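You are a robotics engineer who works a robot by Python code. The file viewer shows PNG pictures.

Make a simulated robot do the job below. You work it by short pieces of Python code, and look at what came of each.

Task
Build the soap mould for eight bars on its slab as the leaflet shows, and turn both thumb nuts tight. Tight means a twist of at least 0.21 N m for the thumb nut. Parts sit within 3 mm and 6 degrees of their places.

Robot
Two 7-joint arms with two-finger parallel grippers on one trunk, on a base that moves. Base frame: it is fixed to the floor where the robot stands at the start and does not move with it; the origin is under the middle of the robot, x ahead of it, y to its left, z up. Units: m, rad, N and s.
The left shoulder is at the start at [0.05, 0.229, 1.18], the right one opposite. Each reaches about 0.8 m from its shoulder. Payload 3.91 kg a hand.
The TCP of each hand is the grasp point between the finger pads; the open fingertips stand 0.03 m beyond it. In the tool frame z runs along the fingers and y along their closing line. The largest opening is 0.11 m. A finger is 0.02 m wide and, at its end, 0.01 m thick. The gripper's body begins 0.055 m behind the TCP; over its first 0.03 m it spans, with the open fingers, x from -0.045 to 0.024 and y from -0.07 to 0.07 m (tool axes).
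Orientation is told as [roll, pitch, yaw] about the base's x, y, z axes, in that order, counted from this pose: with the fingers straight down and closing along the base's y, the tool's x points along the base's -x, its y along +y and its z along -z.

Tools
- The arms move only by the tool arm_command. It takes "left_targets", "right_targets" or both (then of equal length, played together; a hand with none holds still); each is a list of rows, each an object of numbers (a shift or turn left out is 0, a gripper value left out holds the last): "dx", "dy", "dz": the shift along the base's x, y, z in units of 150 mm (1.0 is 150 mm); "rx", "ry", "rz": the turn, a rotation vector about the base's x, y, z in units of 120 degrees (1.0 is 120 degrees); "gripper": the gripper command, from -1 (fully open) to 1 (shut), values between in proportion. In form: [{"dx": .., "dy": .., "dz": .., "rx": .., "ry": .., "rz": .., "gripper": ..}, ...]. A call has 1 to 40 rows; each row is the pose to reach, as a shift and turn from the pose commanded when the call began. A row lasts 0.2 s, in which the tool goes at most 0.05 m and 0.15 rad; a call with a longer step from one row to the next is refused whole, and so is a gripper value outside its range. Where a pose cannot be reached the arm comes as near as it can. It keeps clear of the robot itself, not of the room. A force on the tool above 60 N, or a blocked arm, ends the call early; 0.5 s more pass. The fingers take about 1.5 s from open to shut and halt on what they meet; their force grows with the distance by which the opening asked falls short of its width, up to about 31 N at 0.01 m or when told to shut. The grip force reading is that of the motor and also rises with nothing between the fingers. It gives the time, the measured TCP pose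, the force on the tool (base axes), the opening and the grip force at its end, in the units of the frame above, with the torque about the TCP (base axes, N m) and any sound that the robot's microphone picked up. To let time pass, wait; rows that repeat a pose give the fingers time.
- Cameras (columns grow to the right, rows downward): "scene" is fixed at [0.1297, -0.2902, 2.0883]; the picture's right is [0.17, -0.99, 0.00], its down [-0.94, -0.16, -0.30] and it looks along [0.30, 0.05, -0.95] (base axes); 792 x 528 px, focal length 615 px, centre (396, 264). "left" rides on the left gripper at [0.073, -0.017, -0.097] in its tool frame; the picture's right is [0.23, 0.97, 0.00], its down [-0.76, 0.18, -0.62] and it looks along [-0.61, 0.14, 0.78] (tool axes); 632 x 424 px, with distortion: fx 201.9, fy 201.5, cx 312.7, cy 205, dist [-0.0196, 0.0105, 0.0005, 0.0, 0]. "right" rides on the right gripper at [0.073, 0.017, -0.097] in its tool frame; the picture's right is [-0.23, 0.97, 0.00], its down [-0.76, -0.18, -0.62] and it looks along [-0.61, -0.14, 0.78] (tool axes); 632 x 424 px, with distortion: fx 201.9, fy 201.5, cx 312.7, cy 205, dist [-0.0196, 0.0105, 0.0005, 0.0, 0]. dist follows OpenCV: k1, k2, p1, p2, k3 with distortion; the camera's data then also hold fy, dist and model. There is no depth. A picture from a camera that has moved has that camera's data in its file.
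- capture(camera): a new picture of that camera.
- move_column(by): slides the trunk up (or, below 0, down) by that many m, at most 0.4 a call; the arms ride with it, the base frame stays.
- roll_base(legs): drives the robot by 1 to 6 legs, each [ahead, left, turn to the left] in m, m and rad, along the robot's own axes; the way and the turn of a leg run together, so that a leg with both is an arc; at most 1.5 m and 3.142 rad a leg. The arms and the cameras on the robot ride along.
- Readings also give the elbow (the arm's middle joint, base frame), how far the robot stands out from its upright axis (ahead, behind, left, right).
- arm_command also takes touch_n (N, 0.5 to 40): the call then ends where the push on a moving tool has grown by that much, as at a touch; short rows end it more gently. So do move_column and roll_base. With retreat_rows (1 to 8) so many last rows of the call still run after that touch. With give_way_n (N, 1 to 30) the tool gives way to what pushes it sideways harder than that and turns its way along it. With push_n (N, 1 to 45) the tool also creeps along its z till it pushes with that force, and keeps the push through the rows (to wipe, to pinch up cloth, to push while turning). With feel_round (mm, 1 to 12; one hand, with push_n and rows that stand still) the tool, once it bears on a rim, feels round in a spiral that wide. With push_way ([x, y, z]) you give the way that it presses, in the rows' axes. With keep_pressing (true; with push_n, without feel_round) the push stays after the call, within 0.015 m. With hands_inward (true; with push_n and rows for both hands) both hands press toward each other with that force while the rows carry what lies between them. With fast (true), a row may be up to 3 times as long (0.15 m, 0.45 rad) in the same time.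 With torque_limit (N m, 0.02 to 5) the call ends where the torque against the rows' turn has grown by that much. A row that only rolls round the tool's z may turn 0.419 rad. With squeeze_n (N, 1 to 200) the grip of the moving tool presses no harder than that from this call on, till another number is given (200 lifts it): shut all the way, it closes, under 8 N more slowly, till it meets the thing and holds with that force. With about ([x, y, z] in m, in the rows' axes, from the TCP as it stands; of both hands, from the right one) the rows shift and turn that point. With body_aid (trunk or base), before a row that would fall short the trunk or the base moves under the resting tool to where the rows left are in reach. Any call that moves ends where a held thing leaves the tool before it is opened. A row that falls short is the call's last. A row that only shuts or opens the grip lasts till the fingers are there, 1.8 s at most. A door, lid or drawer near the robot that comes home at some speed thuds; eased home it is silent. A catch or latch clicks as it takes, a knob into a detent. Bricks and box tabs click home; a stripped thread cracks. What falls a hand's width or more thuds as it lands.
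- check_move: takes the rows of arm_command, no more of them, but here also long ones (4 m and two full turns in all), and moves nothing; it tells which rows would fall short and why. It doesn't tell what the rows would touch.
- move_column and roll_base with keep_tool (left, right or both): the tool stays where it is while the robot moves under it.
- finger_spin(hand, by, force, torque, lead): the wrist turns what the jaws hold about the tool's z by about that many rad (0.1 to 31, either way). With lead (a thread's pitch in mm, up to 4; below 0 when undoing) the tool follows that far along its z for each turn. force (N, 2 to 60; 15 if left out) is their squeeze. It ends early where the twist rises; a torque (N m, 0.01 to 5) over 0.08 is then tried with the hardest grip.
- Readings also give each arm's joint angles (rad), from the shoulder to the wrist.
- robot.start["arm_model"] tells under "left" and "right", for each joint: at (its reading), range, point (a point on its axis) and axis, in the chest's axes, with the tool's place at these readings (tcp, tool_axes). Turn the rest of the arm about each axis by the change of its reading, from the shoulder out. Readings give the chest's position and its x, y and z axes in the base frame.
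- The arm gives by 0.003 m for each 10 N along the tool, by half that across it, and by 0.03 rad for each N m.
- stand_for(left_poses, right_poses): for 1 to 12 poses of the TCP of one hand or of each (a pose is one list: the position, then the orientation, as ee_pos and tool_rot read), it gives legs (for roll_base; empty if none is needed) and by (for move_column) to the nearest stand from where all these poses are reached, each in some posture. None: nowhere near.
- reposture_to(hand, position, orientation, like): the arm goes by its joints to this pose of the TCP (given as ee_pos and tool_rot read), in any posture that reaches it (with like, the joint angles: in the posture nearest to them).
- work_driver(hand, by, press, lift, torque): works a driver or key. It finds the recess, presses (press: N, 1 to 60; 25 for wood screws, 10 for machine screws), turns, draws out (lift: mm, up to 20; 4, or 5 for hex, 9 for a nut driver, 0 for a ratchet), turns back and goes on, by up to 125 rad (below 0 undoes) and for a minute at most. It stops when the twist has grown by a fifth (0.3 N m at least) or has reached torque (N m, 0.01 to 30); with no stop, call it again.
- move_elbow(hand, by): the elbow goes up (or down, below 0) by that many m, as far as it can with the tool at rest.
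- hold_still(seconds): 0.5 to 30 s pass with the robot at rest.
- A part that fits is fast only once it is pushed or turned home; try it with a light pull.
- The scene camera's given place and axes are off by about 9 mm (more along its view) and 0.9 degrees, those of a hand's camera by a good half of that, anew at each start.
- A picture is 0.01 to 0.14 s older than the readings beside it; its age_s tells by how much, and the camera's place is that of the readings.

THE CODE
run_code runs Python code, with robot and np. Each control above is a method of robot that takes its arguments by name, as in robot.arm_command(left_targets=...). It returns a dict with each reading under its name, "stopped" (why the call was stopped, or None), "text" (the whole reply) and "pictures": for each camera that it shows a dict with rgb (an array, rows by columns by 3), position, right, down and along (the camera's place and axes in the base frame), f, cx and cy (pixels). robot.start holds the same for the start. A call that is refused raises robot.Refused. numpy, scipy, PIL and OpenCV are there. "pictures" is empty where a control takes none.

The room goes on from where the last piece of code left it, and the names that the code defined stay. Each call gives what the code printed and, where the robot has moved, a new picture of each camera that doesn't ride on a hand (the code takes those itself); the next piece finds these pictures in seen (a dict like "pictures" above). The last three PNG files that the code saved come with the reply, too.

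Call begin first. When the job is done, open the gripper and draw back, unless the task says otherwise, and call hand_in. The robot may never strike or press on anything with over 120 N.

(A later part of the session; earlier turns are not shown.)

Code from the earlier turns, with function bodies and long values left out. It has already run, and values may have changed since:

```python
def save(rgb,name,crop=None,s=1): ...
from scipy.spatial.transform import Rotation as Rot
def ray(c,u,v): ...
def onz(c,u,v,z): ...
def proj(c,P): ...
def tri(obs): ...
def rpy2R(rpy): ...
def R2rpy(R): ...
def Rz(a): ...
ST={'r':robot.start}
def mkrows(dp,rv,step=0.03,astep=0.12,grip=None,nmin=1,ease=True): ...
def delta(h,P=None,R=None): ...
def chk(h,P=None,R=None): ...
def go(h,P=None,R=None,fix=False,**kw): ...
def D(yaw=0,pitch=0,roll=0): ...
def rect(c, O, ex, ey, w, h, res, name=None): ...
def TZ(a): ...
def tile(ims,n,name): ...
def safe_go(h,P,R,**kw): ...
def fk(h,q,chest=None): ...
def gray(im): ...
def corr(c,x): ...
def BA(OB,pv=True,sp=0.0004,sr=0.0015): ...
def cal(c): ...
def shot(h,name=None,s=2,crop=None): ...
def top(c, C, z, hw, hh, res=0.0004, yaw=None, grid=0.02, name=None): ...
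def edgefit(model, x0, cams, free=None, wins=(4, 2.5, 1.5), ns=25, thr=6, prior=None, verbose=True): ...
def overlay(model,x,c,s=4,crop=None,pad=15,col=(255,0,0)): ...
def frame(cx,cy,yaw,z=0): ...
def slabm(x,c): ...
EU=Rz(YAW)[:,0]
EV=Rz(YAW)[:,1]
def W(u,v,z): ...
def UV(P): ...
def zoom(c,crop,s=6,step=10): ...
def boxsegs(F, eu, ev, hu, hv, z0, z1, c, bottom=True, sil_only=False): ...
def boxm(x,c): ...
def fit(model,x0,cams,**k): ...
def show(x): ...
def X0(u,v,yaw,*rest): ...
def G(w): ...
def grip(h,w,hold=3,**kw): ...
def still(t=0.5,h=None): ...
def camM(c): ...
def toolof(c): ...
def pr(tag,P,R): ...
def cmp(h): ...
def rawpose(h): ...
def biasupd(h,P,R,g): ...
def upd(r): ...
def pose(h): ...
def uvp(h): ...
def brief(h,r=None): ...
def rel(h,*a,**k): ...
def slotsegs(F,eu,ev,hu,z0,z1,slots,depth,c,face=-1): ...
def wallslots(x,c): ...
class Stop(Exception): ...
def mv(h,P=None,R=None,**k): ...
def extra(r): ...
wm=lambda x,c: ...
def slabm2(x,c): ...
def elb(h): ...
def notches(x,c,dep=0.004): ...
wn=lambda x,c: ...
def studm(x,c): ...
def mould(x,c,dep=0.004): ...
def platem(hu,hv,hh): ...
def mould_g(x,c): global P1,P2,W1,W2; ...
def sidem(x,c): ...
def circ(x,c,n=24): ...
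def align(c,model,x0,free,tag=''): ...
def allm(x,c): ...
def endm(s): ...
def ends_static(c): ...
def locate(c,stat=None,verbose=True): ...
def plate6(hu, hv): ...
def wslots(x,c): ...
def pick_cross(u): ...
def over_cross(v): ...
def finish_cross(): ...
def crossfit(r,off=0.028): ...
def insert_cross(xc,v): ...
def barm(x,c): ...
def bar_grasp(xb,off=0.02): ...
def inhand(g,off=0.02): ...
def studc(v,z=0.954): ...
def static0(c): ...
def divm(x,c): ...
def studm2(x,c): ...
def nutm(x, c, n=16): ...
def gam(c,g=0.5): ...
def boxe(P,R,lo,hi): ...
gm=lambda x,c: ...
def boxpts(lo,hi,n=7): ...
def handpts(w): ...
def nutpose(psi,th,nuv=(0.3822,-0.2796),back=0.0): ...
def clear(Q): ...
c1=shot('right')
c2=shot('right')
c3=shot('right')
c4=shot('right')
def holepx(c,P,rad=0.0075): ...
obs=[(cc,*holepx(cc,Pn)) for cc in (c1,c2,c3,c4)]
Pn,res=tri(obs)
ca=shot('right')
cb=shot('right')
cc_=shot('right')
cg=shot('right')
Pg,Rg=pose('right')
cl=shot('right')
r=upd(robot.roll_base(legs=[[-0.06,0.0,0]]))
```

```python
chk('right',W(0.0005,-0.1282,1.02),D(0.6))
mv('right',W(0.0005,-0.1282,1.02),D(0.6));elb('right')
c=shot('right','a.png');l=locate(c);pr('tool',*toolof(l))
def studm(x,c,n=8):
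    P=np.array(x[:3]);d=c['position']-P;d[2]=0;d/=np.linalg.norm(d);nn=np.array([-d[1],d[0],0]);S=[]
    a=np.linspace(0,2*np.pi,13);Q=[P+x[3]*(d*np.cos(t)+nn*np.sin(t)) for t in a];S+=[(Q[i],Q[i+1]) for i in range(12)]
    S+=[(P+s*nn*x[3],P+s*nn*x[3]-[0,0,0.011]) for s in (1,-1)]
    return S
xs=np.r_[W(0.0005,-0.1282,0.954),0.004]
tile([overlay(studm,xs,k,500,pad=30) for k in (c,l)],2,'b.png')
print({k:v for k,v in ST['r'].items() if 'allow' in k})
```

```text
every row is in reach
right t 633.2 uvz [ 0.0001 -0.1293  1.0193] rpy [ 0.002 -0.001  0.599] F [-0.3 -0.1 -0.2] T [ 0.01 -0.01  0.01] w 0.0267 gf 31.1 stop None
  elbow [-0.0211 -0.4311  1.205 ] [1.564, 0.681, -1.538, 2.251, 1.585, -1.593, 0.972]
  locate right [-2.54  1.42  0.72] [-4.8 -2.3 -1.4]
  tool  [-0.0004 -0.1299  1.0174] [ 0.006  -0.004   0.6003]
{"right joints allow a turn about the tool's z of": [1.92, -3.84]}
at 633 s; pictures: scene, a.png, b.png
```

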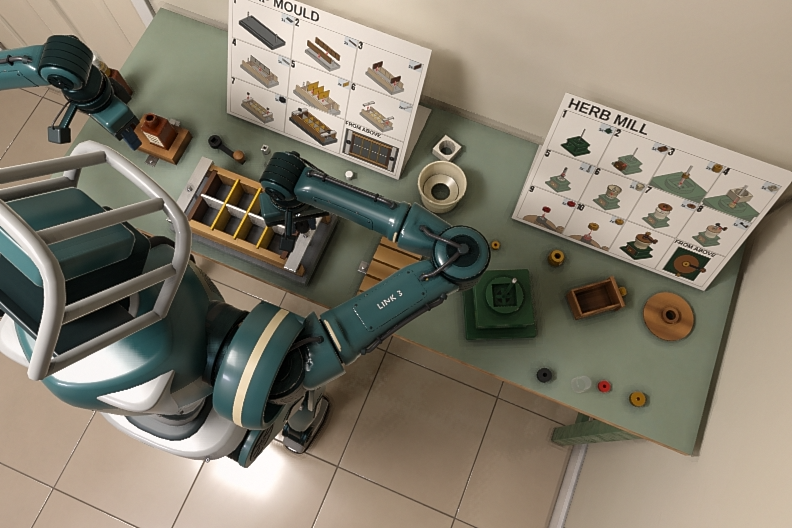

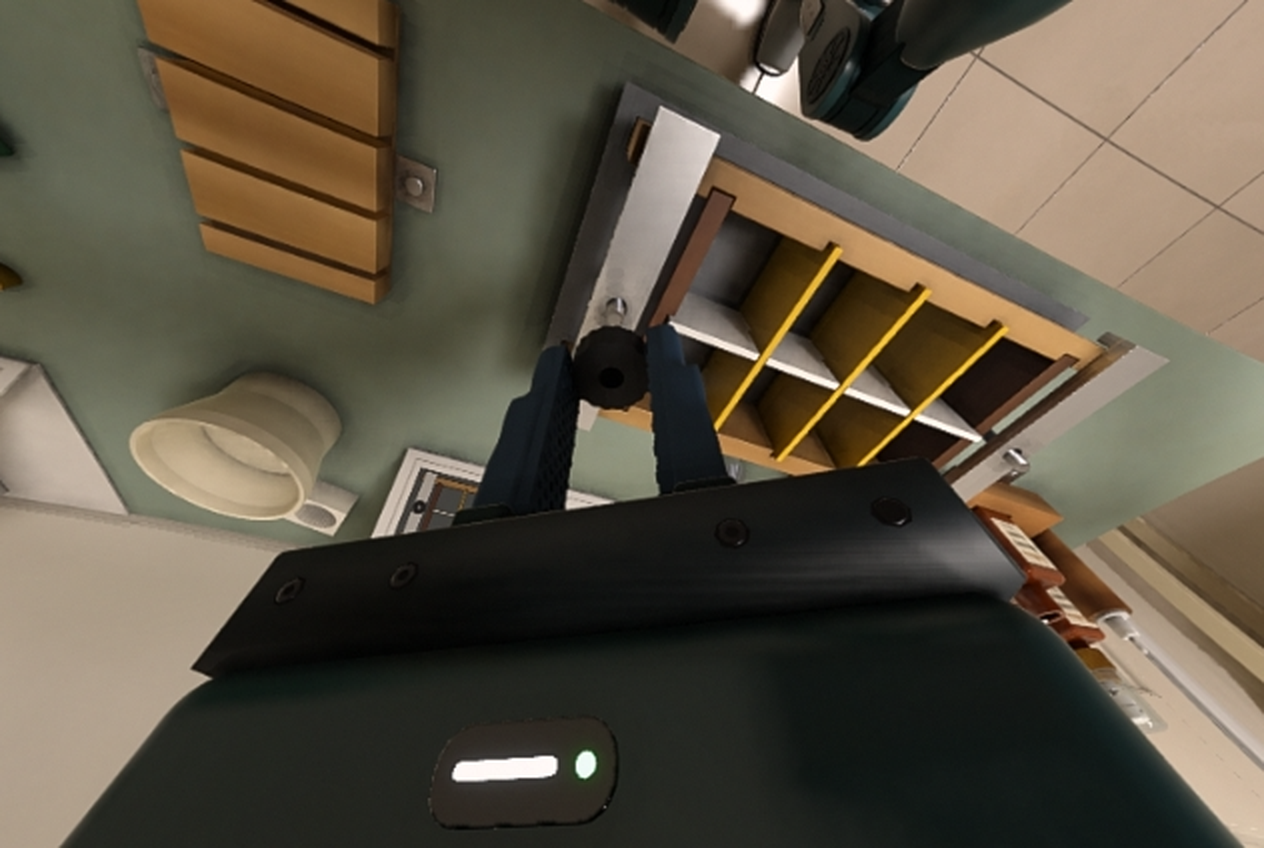

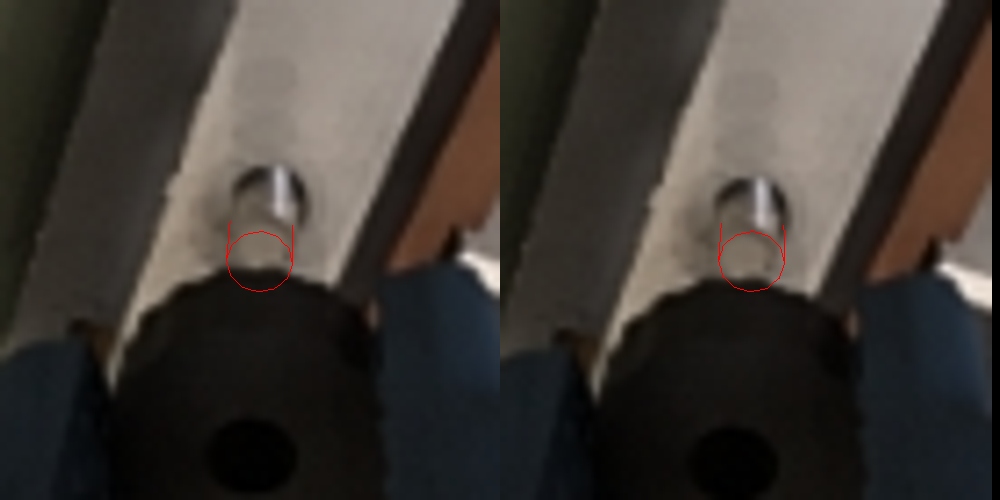

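```python
def align(h,tgt,z,Rt):
    c=shot(h);l=locate(c,verbose=False);P,R=toolof(l);pr('loc',P,R)
    Pm,Rm=pose(h)
    d=W(tgt[0],tgt[1],0)-P;d[2]=z-Pm[2]
    rv=Rot.from_matrix(Rt@Rm.T).as_rotvec()
    rel(h,d,rv,step=0.015)
    return c,l
align('right',(0.0005,-0.1282),1.003,D(0.6))
align('right',(0.0005,-0.1282),0.994,D(0.6))
c=shot('right');l=locate(c,verbose=False);pr('loc',*toolof(l))
tile([overlay(studm,xs,gam(k),500,pad=30) for k in (c,l)],2,'b.png')
```

```text
loc   [-0.0004 -0.1299  1.0173] [ 0.0061 -0.0041  0.6004]
right t 634.0 uvz [ 0.0013 -0.1278  1.0031] rpy [-0.001 -0.001  0.601] F [-0.5  0.4 -1. ] T [ 0.   -0.01  0.  ] w 0.0267 gf 31.0 stop None
  loc   [ 0.0012 -0.1281  1.0015] [ 0.0056 -0.002   0.6009]
right t 634.7 uvz [-0.0016 -0.1268  0.9944] rpy [ 0.001 -0.002  0.601] F [0.  0.8 0.7] T [0.01 0.   0.04] w 0.0267 gf 30.6 stop None
  loc   [-0.0004 -0.1279  0.9919] [ 0.0049 -0.0037  0.6005]
at 635 s; pictures: scene, b.png
```

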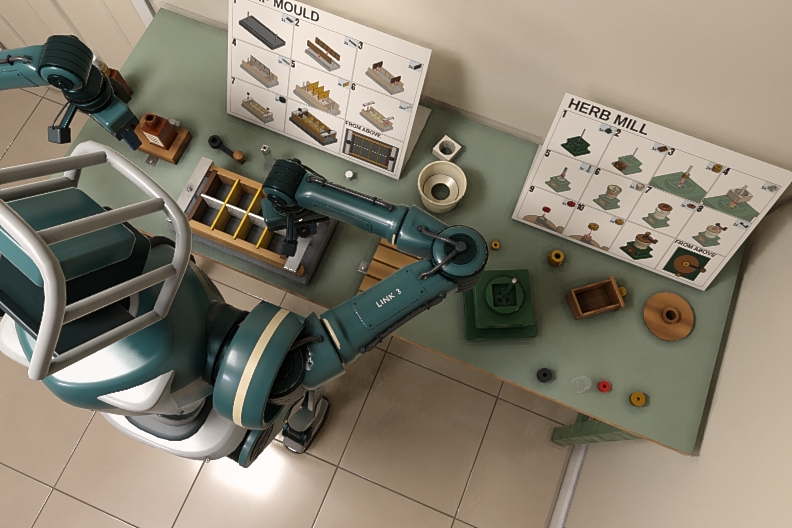

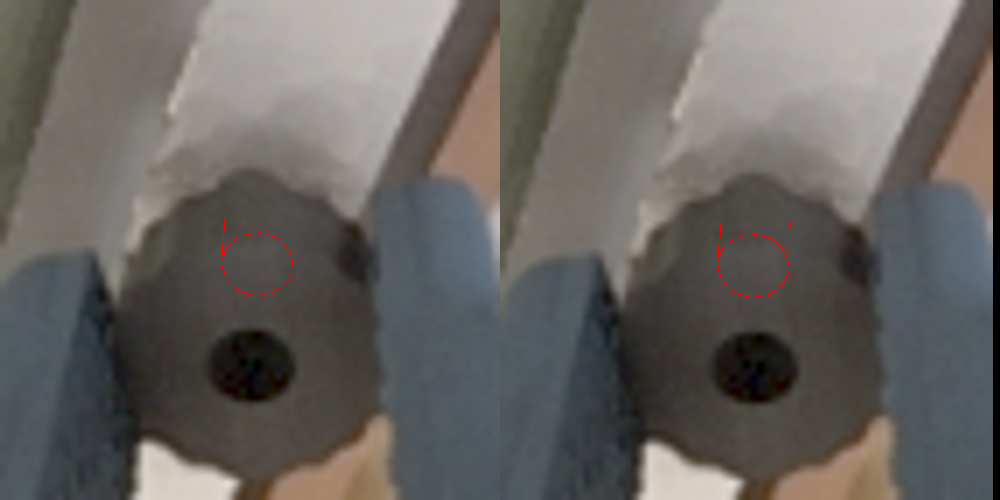

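```python
rel('right',0.0007*EU+np.array([0,0,-0.014]),[0,0,0],step=0.0015,ease=False,touch_n=3)
still(0.5);brief('right')
c=shot('right');l=locate(c,verbose=False);pr('loc',*toolof(l))
tile([overlay(studm,xs,gam(k),500,pad=30) for k in (l,)],2,'b.png')
```

```text
right t 636.8 uvz [-0.0007 -0.1272  0.9865] rpy [ 0.    -0.001  0.6  ] F [ 0.2 -0.7  0.2] T [-0.04  0.02 -0.02] w 0.0267 gf 31.4 stop stopped in row 8 (right hand): the force on the tool changed by as much as was asked; the commanded pose now lies on the row's line, as far along as the tool got
right t 637.3 uvz [ 0.0001 -0.1268  0.9866] rpy [ 0.  -0.   0.6] F [-0.1 -0.5  0.2] T [-0.02  0.07 -0.04] w 0.0267 gf 31.3 stop None
  loc   [ 0.0012 -0.1282  0.9848] [0.0037 0.0006 0.6003]
at 637 s; pictures: scene, b.png
```

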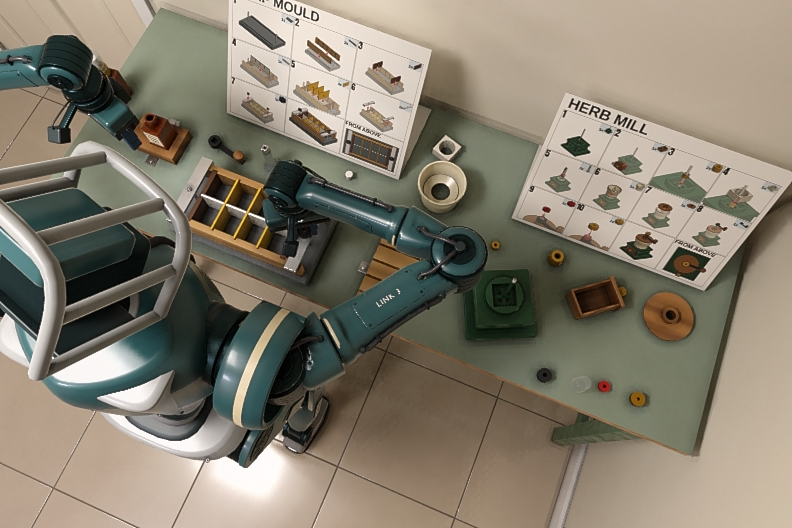

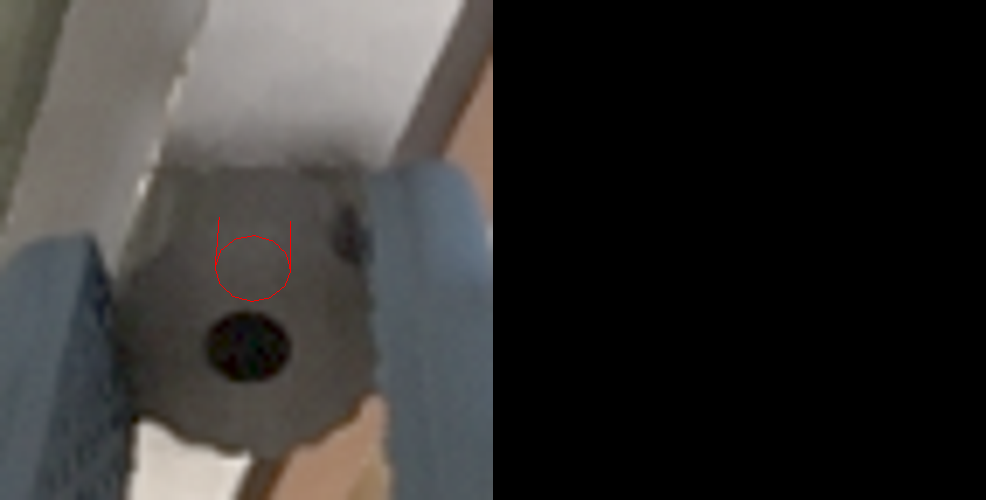

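```python
def roll(h,a,astep=0.25,**kw):
    # a>0: clockwise from above
    n=int(np.ceil(abs(a)/astep))
    P,R=pose(h)
    rows=[dict(rz=float(-a*(i+1)/n/np.radians(120))) for i in range(n)]
    r=upd(robot.arm_command(**{h+'_targets':rows},**kw));brief(h);extra(r);return r
r=roll('right',-2.6,push_n=4)
print(r['right_joint angles'])
c=shot('right');l=locate(c,verbose=False);pr('loc',*toolof(l))
tile([zoom(gam(c),(240,130,390,260),4)],1,'b.png')
```

```text
right t 640.0 uvz [-0.0005 -0.128   0.9789] rpy [0.005 0.001 3.188] F [-0.4 -2.8  3.1] T [-0.11  0.02 -0.48] w 0.0263 gf 30.4 stop None
[1.529, 0.668, -1.651, 2.239, 1.478, -1.513, -1.614]
  loc   [-0.0009 -0.1287  0.9775] [0.0027 0.0055 3.187 ]
at 640 s; pictures: scene, b.png
```

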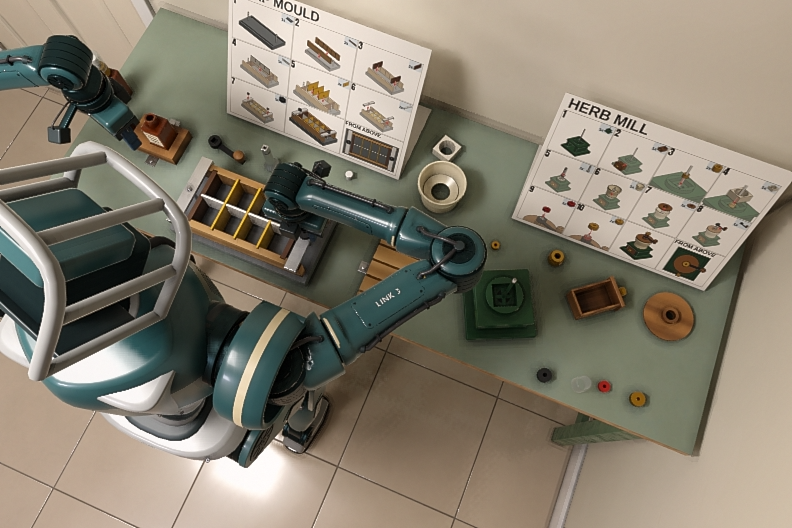

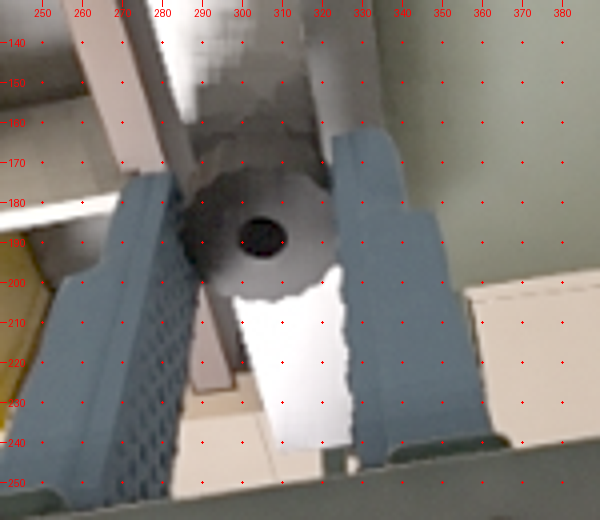

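```python
print(r['text'])
still(0.5);brief('right')
for i in range(3):
    r=roll('right',0.08)
c=shot('right','a.png')
```

```text
clock: 640.0
left_ee_pos: [0.597, 0.2648, 1.1297]
left_tool_rot: [-0.002, -0.002, -0.523]
left_wrist_force: [-0.5, -0.1, 0.2]
left_torque: [-0.04, -0.01, 0.02]
left_width: 0.0343
left_gripper_force: 0.0
left_joint angles: [1.696, 1.047, -1.255, 2.253, 1.899, -1.852, 0.963]
left_elbow: [0.5529, 0.5468, 1.2276]
right_ee_pos: [0.5247, -0.0554, 0.9796]
right_tool_rot: [0.005, 0.001, 2.965]
right_wrist_force: [-1.0, -2.6, 3.1]
right_torque: [-0.1, 0.04, -0.48]
right_width: 0.0263
right_gripper_force: 30.4
right_joint angles: [1.529, 0.668, -1.651, 2.239, 1.478, -1.513, -1.614]
right_elbow: [0.4436, -0.342, 1.1884]
right joints allow a turn about the tool's z of: [4.712, -1.396]
trunk travel left (down, up): [-0.422, 0.081]
robot x, y, heading: [0.2328, 0.1202, -0.225]
stands out: [0.425, 0.295, 0.551, 0.466]
chest position: [0.2325, 0.1211, 1.2015]
chest axes: [[0.9753, -0.2207, 0.0004], [0.2207, 0.9753, 0.0003], [-0.0005, -0.0002, 1.0]]
right t 640.5 uvz [ 0.0001 -0.1283  0.9795] rpy [0.007 0.003 3.188] F [-1.9 -3.4  3.1] T [-0.06  0.03 -0.42] w 0.0262 gf 30.9 stop None
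right t 641.1 uvz [-0.0004 -0.1284  0.9792] rpy [ 0.007 -0.001  3.13 ] F [-2.4 -3.2  3.4] T [-0.07  0.02  0.01] w 0.0262 gf 31.4 stop None
right t 641.6 uvz [-0.0003 -0.1282  0.9795] rpy [0.007 0.002 3.045] F [-1.5 -3.   4.4] T [-0.06  0.13  0.03] w 0.0262 gf 30.9 stop None
right t 642.0 uvz [-0.0006 -0.128   0.9792] rpy [ 0.003 -0.002  2.972] F [-2.5 -2.3  3.1] T [-0.28 -0.01  0.01] w 0.0262 gf 31.6 stop None
at 642 s; pictures: scene, a.png
```

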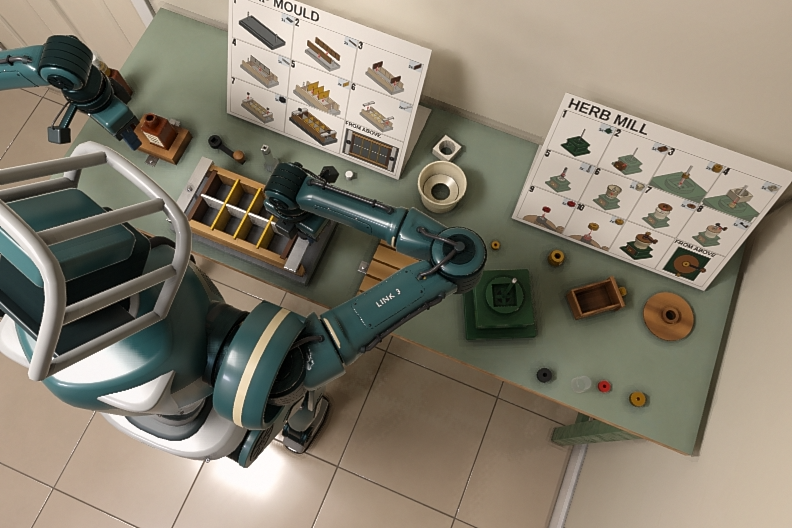

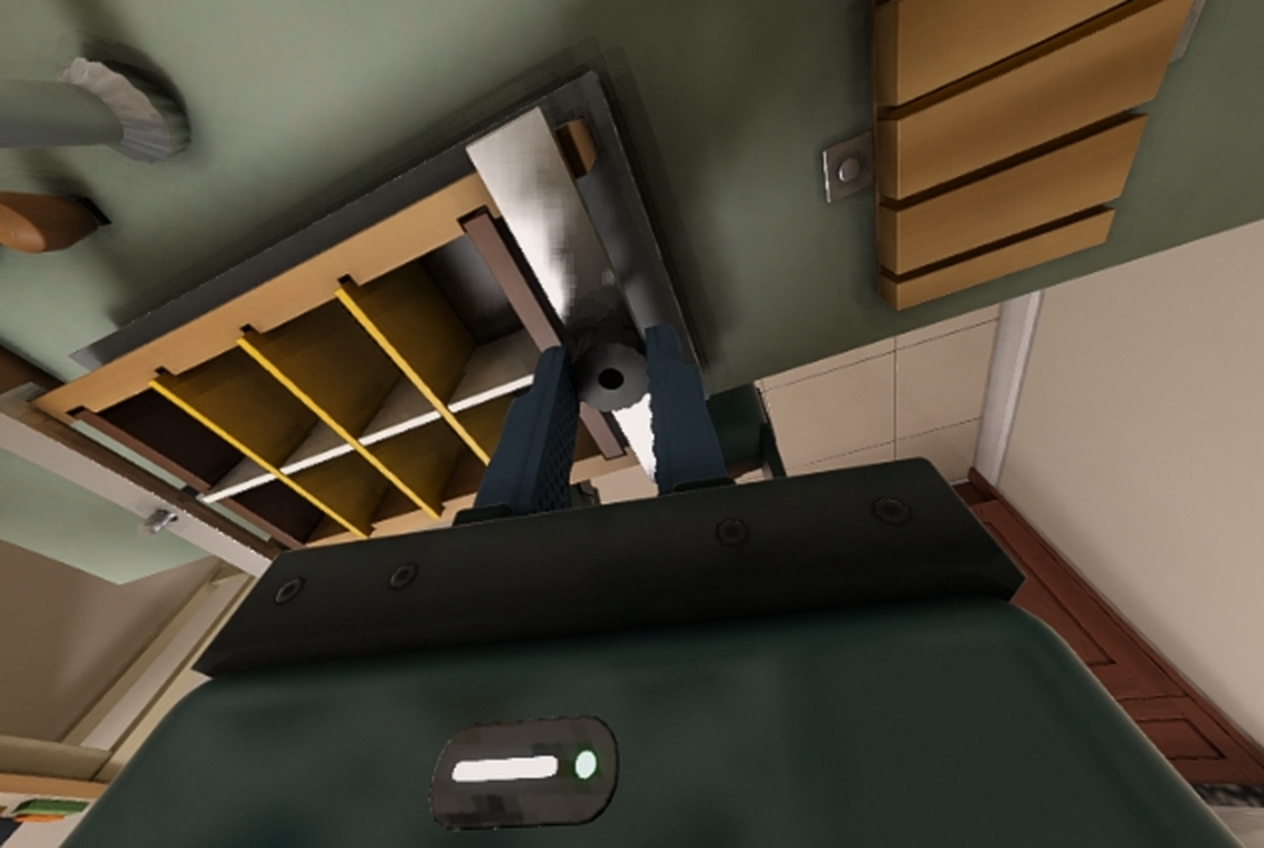

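```python
r=roll('right',4.2,push_n=2,torque_limit=0.25)
print(r['right_joint angles'])
still(0.5);brief('right')
c=shot('right');l=locate(c,verbose=False);pr('loc',*toolof(l))
tile([zoom(gam(c),(240,130,390,260),4)],1,'b.png')
```

```text
right t 645.9 uvz [-0.0002 -0.1292  0.9788] rpy [ 0.005  0.001 -1.239] F [ 1.  -4.7  0.6] T [0.02 0.   0.01] w 0.0262 gf 30.7 stop None
[1.278, 0.667, -1.393, 2.243, 1.382, -1.705, 2.78]
right t 646.4 uvz [ 0.     -0.1292  0.9788] rpy [ 0.006  0.001 -1.241] F [ 0.9 -5.4  0.6] T [ 0.04 -0.   -0.01] w 0.0262 gf 31.2 stop None
  loc   [ 0.0007 -0.1302  0.9762] [ 0.0051  0.0042 -1.2376]
at 646 s; pictures: scene, b.png
```

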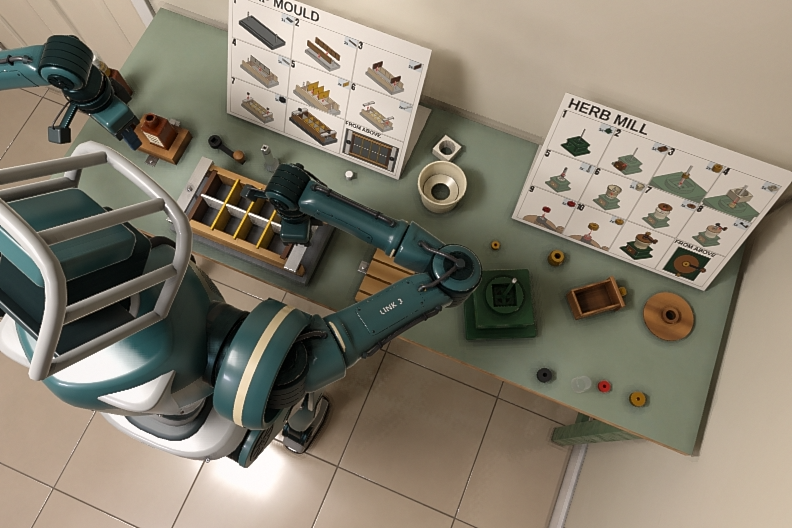

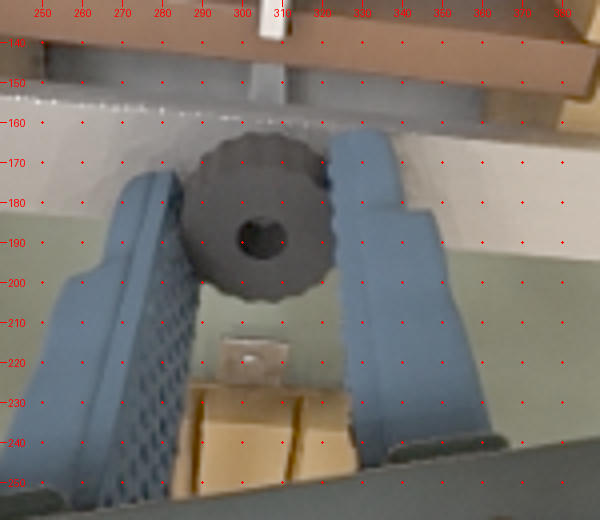

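```python
grip('right',0.037)
c=shot('right');l=locate(c,verbose=False);pr('loc',*toolof(l))
rel('right',-0.0008*EV+np.array([0,0,0.002]),[0,0,0])
roll('right',-2.3)
rel('right',[0,0,-0.002],[0,0,0])
c2=shot('right');l=locate(c2,verbose=False);pr('loc',*toolof(l))
grip('right',0.0,squeeze_n=15)
still(0.5);brief('right')
tile([zoom(gam(k),(240,130,390,260),4) for k in (c,c2)],2,'b.png')
```

```text
right t 647.7 uvz [-0.0002 -0.1286  0.9789] rpy [ 0.007  0.002 -1.239] F [-0.1 -0.2  0.2] T [-0.02  0.01 -0.02] w 0.0372 gf 0.0 stop None
  loc   [ 0.0007 -0.13    0.9762] [ 0.0054  0.0047 -1.2373]
right t 648.3 uvz [-0.0009 -0.1278  0.9802] rpy [-0.005  0.002 -1.237] F [-0.2 -0.4  0.3] T [0.02 0.01 0.02] w 0.0372 gf 0.0 stop None
right t 650.7 uvz [-0.0001 -0.1281  0.9805] rpy [0.001 0.001 1.063] F [-0.1 -0.4  0.2] T [0.   0.   0.03] w 0.0372 gf 0.1 stop None
right t 651.2 uvz [-0.0002 -0.1276  0.9784] rpy [0.004 0.002 1.061] F [ 0.4 -1.2  0.4] T [-0.02 -0.01 -0.01] w 0.0372 gf 0.0 stop None
  loc   [ 0.0011 -0.1283  0.9766] [0.0053 0.0033 1.0649]
right t 652.6 uvz [-0.0001 -0.1276  0.9784] rpy [0.003 0.002 1.061] F [ 0.5 -0.2 -0.1] T [ 0.03 -0.02 -0.02] w 0.0274 gf 14.4 stop None
right t 653.1 uvz [-0.0002 -0.1275  0.9784] rpy [0.003 0.002 1.061] F [ 0.3 -0.3  0.2] T [ 0.    0.   -0.03] w 0.0274 gf 14.8 stop None
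at 653 s; pictures: scene, b.png
```

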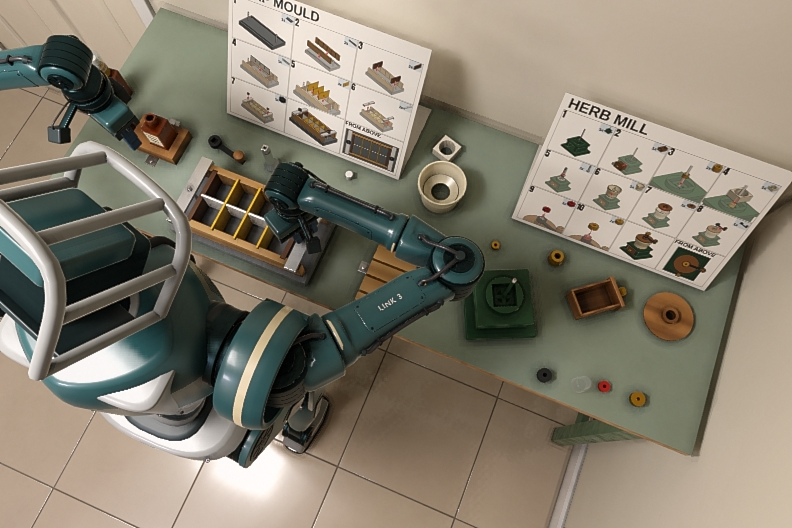

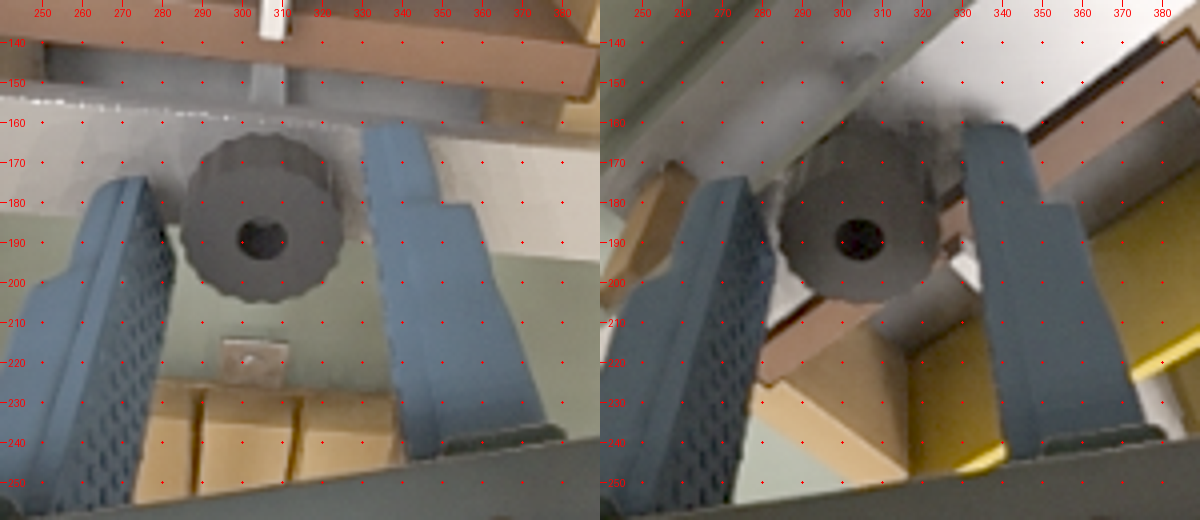

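```python
r=upd(robot.finger_spin(hand='right',by=13,force=15,torque=0.3,lead=1.25));brief('right');extra(r)
c=shot('right');l=locate(c,verbose=False);pr('loc',*toolof(l))
tile([zoom(gam(k),(240,130,390,260),4) for k in (c,)],1,'b.png')
```

```text
right t 698.9 uvz [ 0.0003 -0.1286  0.9752] rpy [-0.003  0.013  0.617] F [ 0.3 -0.  -0. ] T [ 0.   -0.01 -0.05] w 0.042 gf 0.0 stop None
   >> fingers rolled: 13.003 | strokes: 6
  loc   [ 0.0009 -0.1289  0.9734] [-0.0014  0.011   0.6179]
at 699 s; pictures: scene, b.png
```

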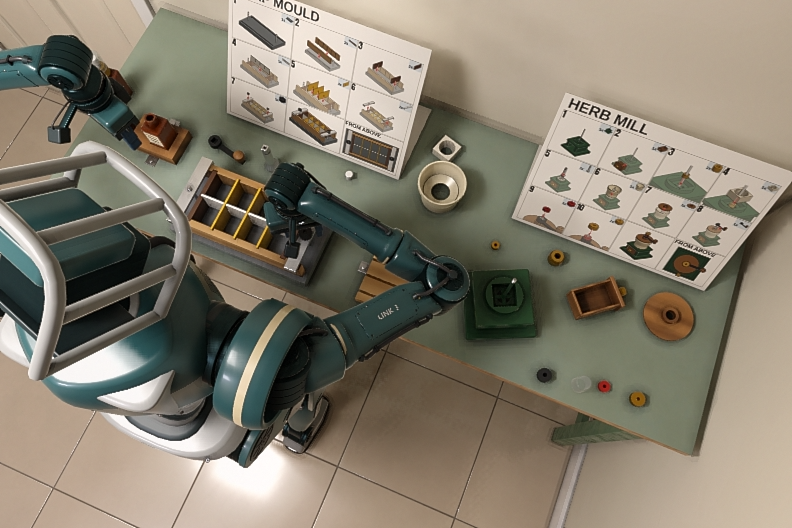

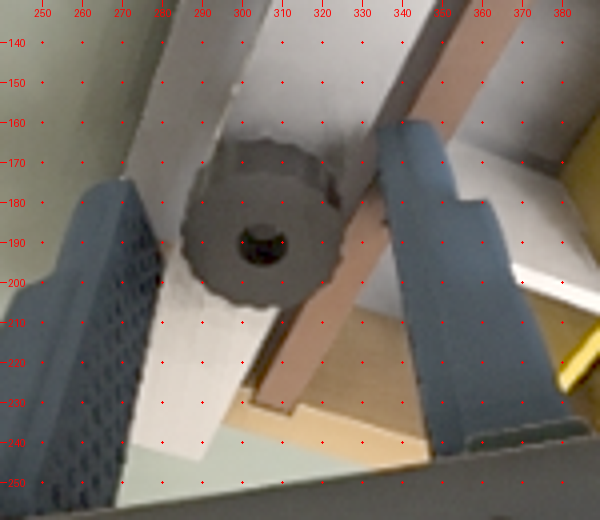

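```python
rel('right',[0,0,0.002],[0,0,0])
r=upd(robot.finger_spin(hand='right',by=7,force=15,torque=0.3,lead=1.0));brief('right');extra(r)
c=shot('right');l=locate(c,verbose=False);pr('loc',*toolof(l))
tile([zoom(gam(k),(240,130,390,260),4) for k in (c,)],1,'b.png')
```

```text
right t 699.4 uvz [ 0.0001 -0.1288  0.9783] rpy [-0.004  0.01   0.618] F [-0.1  0.3 -1.1] T [-0.02  0.04 -0.01] w 0.042 gf 0.1 stop None
right t 726.1 uvz [ 0.0009 -0.1284  0.9756] rpy [-0.01   0.011 -0.099] F [ 0.1 -0.   0.2] T [0.02 0.02 0.  ] w 0.042 gf 0.1 stop None
   >> fingers rolled: 6.999 | strokes: 4
  loc   [ 0.0025 -0.1291  0.9753] [-0.012   0.037  -0.0974]
at 726 s; pictures: scene, b.png
```

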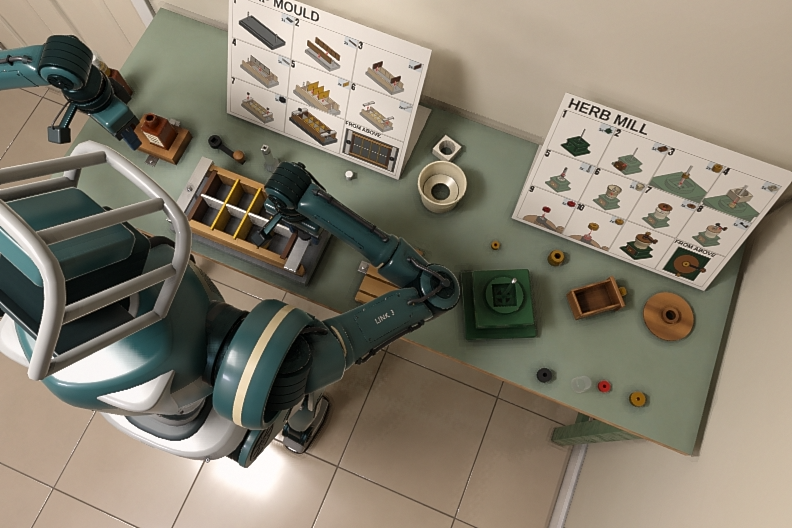

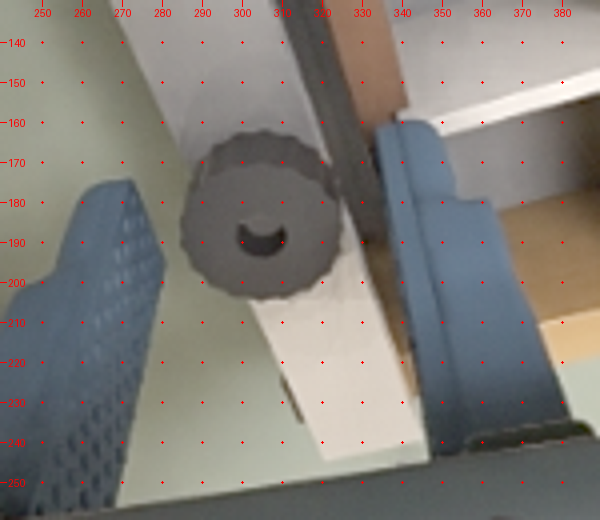

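```python
P,R=pose('right')
mv('right',W(0.0000,-0.1279,0.9775),D(2.2),astep=0.14);elb('right')
c=shot('right');print(holepx(c,W(0.0005,-0.1282,0.956)))
grip('right',0.0,squeeze_n=200)
for i in range(7):
    r=roll('right',0.45,astep=0.1,torque_limit=0.2)
    if r['stopped']: break
c2=shot('right')
tile([zoom(gam(k),(240,130,390,260),4) for k in (c,c2)],2,'b.png')
```

```text
right t 730.2 uvz [-0.0007 -0.1284  0.9775] rpy [ 0.003 -0.006  2.197] F [ 0.6  0.1 -0.8] T [-0.    0.01 -0.03] w 0.042 gf 0.1 stop None
  elbow [-0.0269 -0.4259  1.1394] [1.312, 0.672, -1.429, 2.239, 1.405, -1.676, -0.654]
[302.1292 186.2007]
right t 731.4 uvz [ 0.0003 -0.1277  0.9779] rpy [ 0.001 -0.005  2.2  ] F [-0.6  0.1  0.2] T [-0.01 -0.01  0.02] w 0.0265 gf 30.8 stop None
right t 732.8 uvz [-0.0001 -0.1275  0.9777] rpy [ 0.002 -0.006  1.751] F [-0.  -0.4 -0.7] T [-0.04  0.    0.06] w 0.0265 gf 31.1 stop None
right t 734.2 uvz [ 0.0005 -0.1276  0.9778] rpy [ 0.002 -0.005  1.304] F [-0.1  0.9  0.2] T [0.   0.03 0.13] w 0.0265 gf 30.6 stop None
right t 735.6 uvz [ 0.0013 -0.1276  0.978 ] rpy [ 0.    -0.006  0.85 ] F [0.  0.  0.2] T [ 0.03 -0.04  0.2 ] w 0.0265 gf 30.4 stop None
right t 736.9 uvz [ 0.0007 -0.1277  0.9778] rpy [ 0.001 -0.005  0.409] F [-0.3 -0.8 -0.3] T [-0.02  0.03  0.24] w 0.0265 gf 30.6 stop None
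right t 739.0 uvz [ 0.0013 -0.1274  0.9773] rpy [ 0.002 -0.005 -0.04 ] F [ 0.1 -0.1  0.1] T [-0.02 -0.03  0.32] w 0.0265 gf 30.9 stop None
right t 741.6 uvz [ 0.0007 -0.1278  0.9774] rpy [ 0.    -0.005 -0.492] F [-0.  -0.7  0.5] T [-0.02  0.04  0.39] w 0.0269 gf 30.5 stop None
right t 743.0 uvz [ 0.0006 -0.127   0.9774] rpy [ 0.001 -0.003 -0.939] F [ 0.   0.  -0.5] T [0.01 0.03 0.36] w 0.0264 gf 30.8 stop None
at 743 s; pictures: scene, b.png
```

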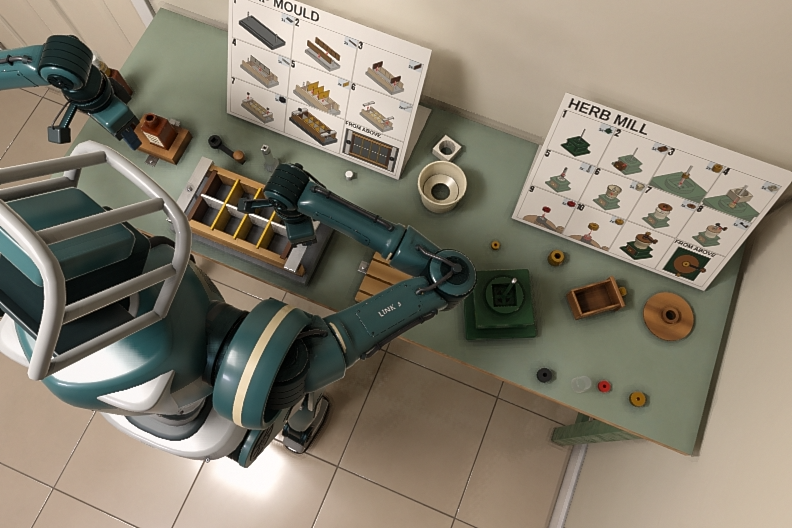

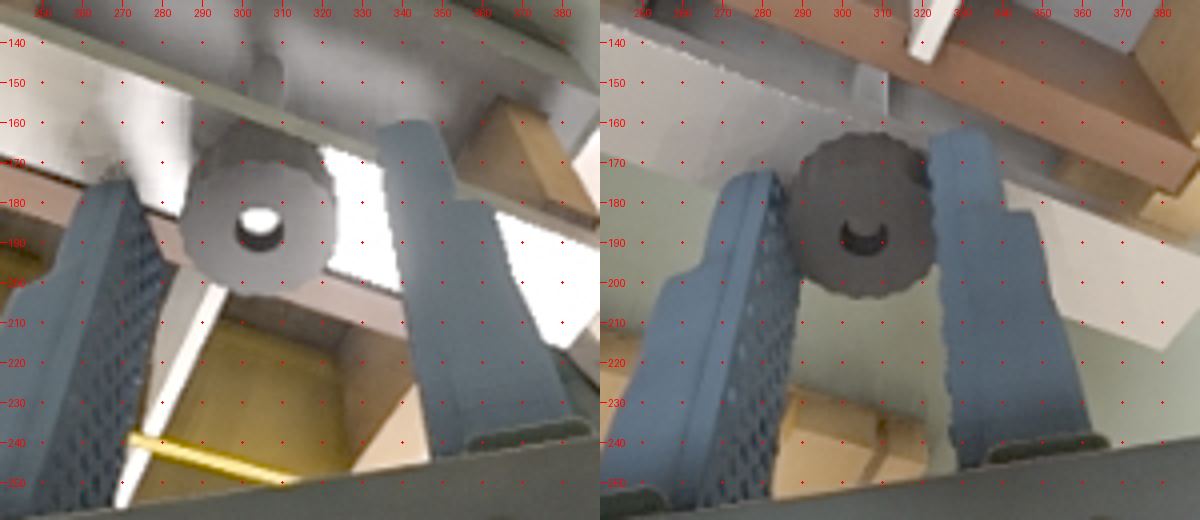

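```python
print([l for l in r['text'].split('\n')][-4:])
still(0.5);brief('right')
grip('right',0.04)
roll('right',-1.3)
c=shot('right')
grip('right',0.0)
for i in range(6):
    r=roll('right',0.02)
    r=still(0.5);print('   twist',r['right_torque'][2])
    if r['right_torque'][2]>0.26: break
grip('right',0.042)
```

```text
['robot x, y, heading: [0.2328, 0.1202, -0.223]', 'stands out: [0.383, 0.295, 0.551, 0.464]', 'chest position: [0.2331, 0.1218, 1.203]', 'chest axes: [[0.9754, -0.2206, -0.0001], [0.2206, 0.9754, 0.0], [0.0001, 0.0, 1.0]]']
right t 743.5 uvz [ 0.0006 -0.1271  0.9775] rpy [ 0.001 -0.003 -0.946] F [0.3 0.5 0.4] T [ 0.13 -0.27  0.19] w 0.0262 gf 30.9 stop None
right t 744.4 uvz [ 0.0001 -0.1275  0.9771] rpy [-0.002 -0.004 -0.955] F [0.1 0.2 0.1] T [ 0.03 -0.03 -0.01] w 0.0402 gf 0.1 stop None
right t 746.0 uvz [ 0.0008 -0.1293  0.9782] rpy [ 0.001 -0.007  0.348] F [ 0.5 -0.2  0.4] T [-0.02  0.03  0.01] w 0.0402 gf 0.1 stop None
right t 747.1 uvz [ 0.0008 -0.1293  0.9782] rpy [ 0.001 -0.007  0.35 ] F [ 0.2 -0.1  0. ] T [-0.02 -0.03  0.05] w 0.0268 gf 31.5 stop None
right t 747.6 uvz [ 0.0004 -0.1285  0.9783] rpy [ 0.003 -0.007  0.338] F [-0.9 -1.1 -0.1] T [0.04 0.04 0.26] w 0.0268 gf 31.3 stop None
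   twist 0.15
right t 748.6 uvz [ 0.0003 -0.1286  0.9785] rpy [ 0.001 -0.009  0.32 ] F [ 0.4  0.2 -0.2] T [-0.04 -0.01  0.24] w 0.0268 gf 31.3 stop None
   twist 0.12
right t 749.6 uvz [ 0.0003 -0.1285  0.9787] rpy [ 0.002 -0.009  0.296] F [-1.3  0.2 -0.7] T [-0.01  0.01  0.23] w 0.0268 gf 30.8 stop None
   twist 0.16
right t 750.5 uvz [ 0.0002 -0.1283  0.9786] rpy [ 0.003 -0.008  0.277] F [ 0.5 -0.4  0.1] T [-0.01 -0.02  0.27] w 0.0268 gf 31.0 stop None
   twist 0.2
right t 751.5 uvz [ 0.0001 -0.1284  0.9784] rpy [ 0.002 -0.007  0.255] F [ 1.1  0.5 -0.1] T [0.02 0.02 0.22] w 0.0266 gf 30.7 stop None
   twist 0.14
right t 752.5 uvz [ 0.0003 -0.1278  0.9787] rpy [ 0.001 -0.002  0.236] F [-0.2  0.3  0. ] T [0.03 0.02 0.21] w 0.0266 gf 31.8 stop None
   twist 0.13
right t 754.2 uvz [-0.     -0.1284  0.9784] rpy [ 0.002 -0.006  0.229] F [-0.1  0.1  0.1] T [ 0.02  0.03 -0.04] w 0.0414 gf 0.0 stop None
at 754 s; pictures: scene
```

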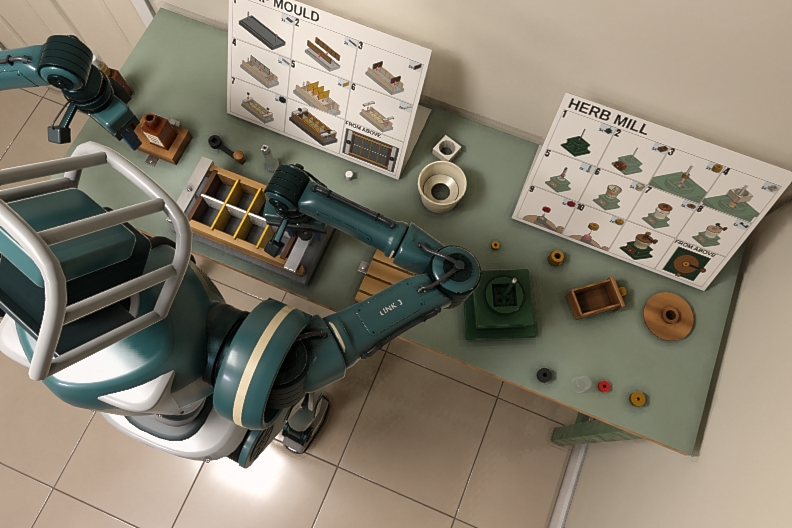

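```python
ca=shot('right')
grip('right',0.0)
y0=R2rpy(pose('right')[1])[2]
r=roll('right',0.4,astep=0.05,torque_limit=0.3)
print('turned',y0-R2rpy(pose('right')[1])[2])
print([l for l in r['text'].split('\n')][-3:])
grip('right',0.042)
mv('right',None,ca['R'])
cb=shot('right')
tile([zoom(gam(k),(275,150,335,215),9) for k in (ca,cb)],2,'b.png')
```

```text
right t 755.4 uvz [-0.     -0.1284  0.9784] rpy [ 0.002 -0.006  0.229] F [-0.  0. -0.] T [ 0.03 -0.   -0.02] w 0.0264 gf 31.0 stop None
right t 756.9 uvz [ 0.0002 -0.1266  0.9792] rpy [ 0.001 -0.003  0.093] F [ 0.1 -0.4  0. ] T [ 0.01 -0.04 -0.09] w 0.0262 gf 31.1 stop stopped in row 4 (right hand): the torque grew by the amount asked; the commanded pose is now the measured one
turned 0.13672551550849654
['chest position: [0.2325, 0.1219, 1.2027]', 'chest axes: [[0.9753, -0.2207, 0.0], [0.2207, 0.9753, 0.0], [0.0, 0.0, 1.0]]', 'stopped in row 4 (right hand): the torque grew by the amount asked; the commanded pose is now the measured one']
right t 757.9 uvz [ 0.0003 -0.1268  0.9791] rpy [ 0.001 -0.003  0.104] F [0.1 0.  0.1] T [-0.01 -0.01  0.03] w 0.0424 gf 0.1 stop None
right t 758.6 uvz [ 0.0003 -0.1269  0.9791] rpy [-0.    -0.004  0.225] F [-0.5 -0.6 -0.4] T [-0.03 -0.01  0.01] w 0.0424 gf 0.1 stop None
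at 759 s; pictures: scene, b.png
```

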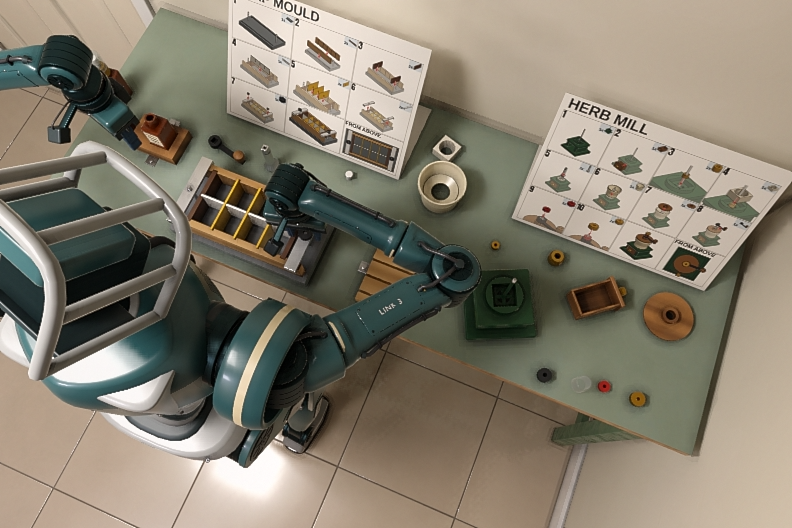

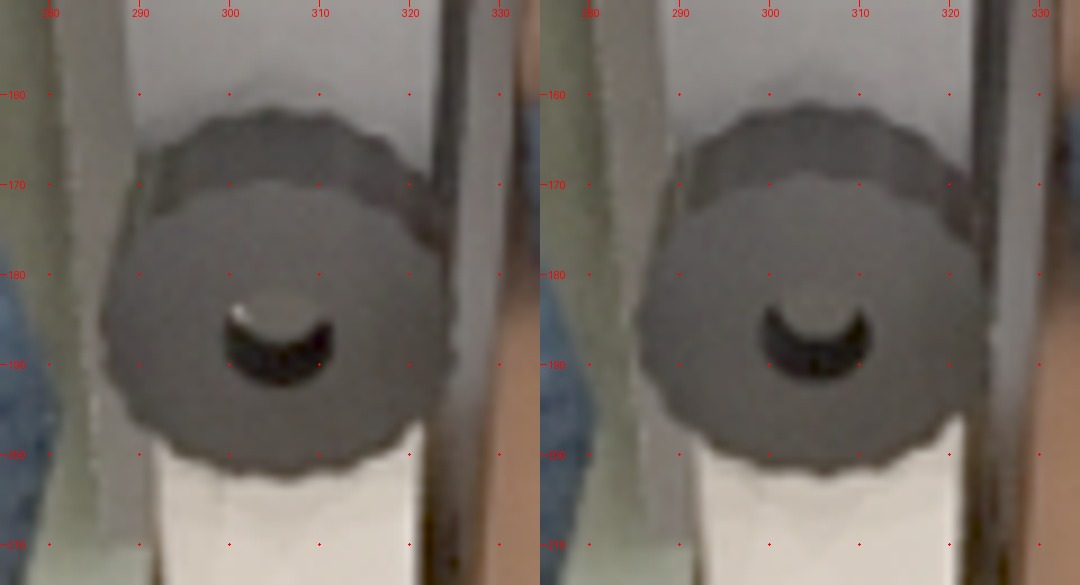

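```python
rel('right',[0,0,0.06],[0,0,0])
c=shot('right','a.png')
mv('right',W(-0.02,-0.20,1.12),D(0.0));elb('right')
chk('left',W(-0.07,0.30,1.14),D(-0.3))
mv('left',W(-0.07,0.30,1.14),D(-0.3));elb('left')
r=upd(robot.roll_base(legs=[[-0.06,-0.16,0]]));extra(r);brief('right');brief('left');x_,y_,h_=r['robot x, y, heading'];print(UV([x_,y_,0]),h_,r['stands out'])
chk('right',W(-0.0645,-0.6645,1.12),D(-0.3))
chk('right',W(-0.0645,-0.6645,0.893),D(-0.3))
```

```text
right t 759.5 uvz [ 0.0001 -0.1281  1.0377] rpy [ 0.001 -0.005  0.223] F [ 0.4 -0.  -0.7] T [ 0.03 -0.01 -0.01] w 0.0424 gf 0.0 stop None
right t 761.4 uvz [-0.0209 -0.1995  1.1199] rpy [0.004 0.001 0.004] F [-0.6 -0.  -1.1] T [0.05 0.   0.  ] w 0.0424 gf 0.0 stop None
  elbow [-0.0727 -0.4845  1.2309] [1.658, 0.925, -1.248, 2.328, 1.887, -1.812, 1.447]
every row is in reach
left t 763.2 uvz [-0.0702  0.2997  1.1402] rpy [-0.004 -0.003 -0.302] F [-0.5  0.3 -0.3] T [-0.    0.01  0.01] w 0.0343 gf 0.1 stop None
  elbow [-0.2431  0.518   1.2186] [1.663, 1.534, -1.117, 2.41, 2.0, -1.918, 0.653]
right t 765.4 uvz [-0.0805 -0.3594  1.1201] rpy [0.004 0.001 0.006] F [ 0.5 -0.5 -0.3] T [-0.04  0.04  0.  ] w 0.0424 gf 0.0 stop None
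left t 765.4 uvz [-0.1305  0.14    1.1391] rpy [-0.003 -0.002 -0.301] F [-0.6 -0.6  0.2] T [-0.02  0.01  0.01] w 0.0343 gf 0.1 stop None
[-0.3884 -0.1787  0.    ] -0.218 [0.35, 0.295, 0.601, 0.53]
every row is in reach
every row is in reach
at 765 s; pictures: scene, a.png
```

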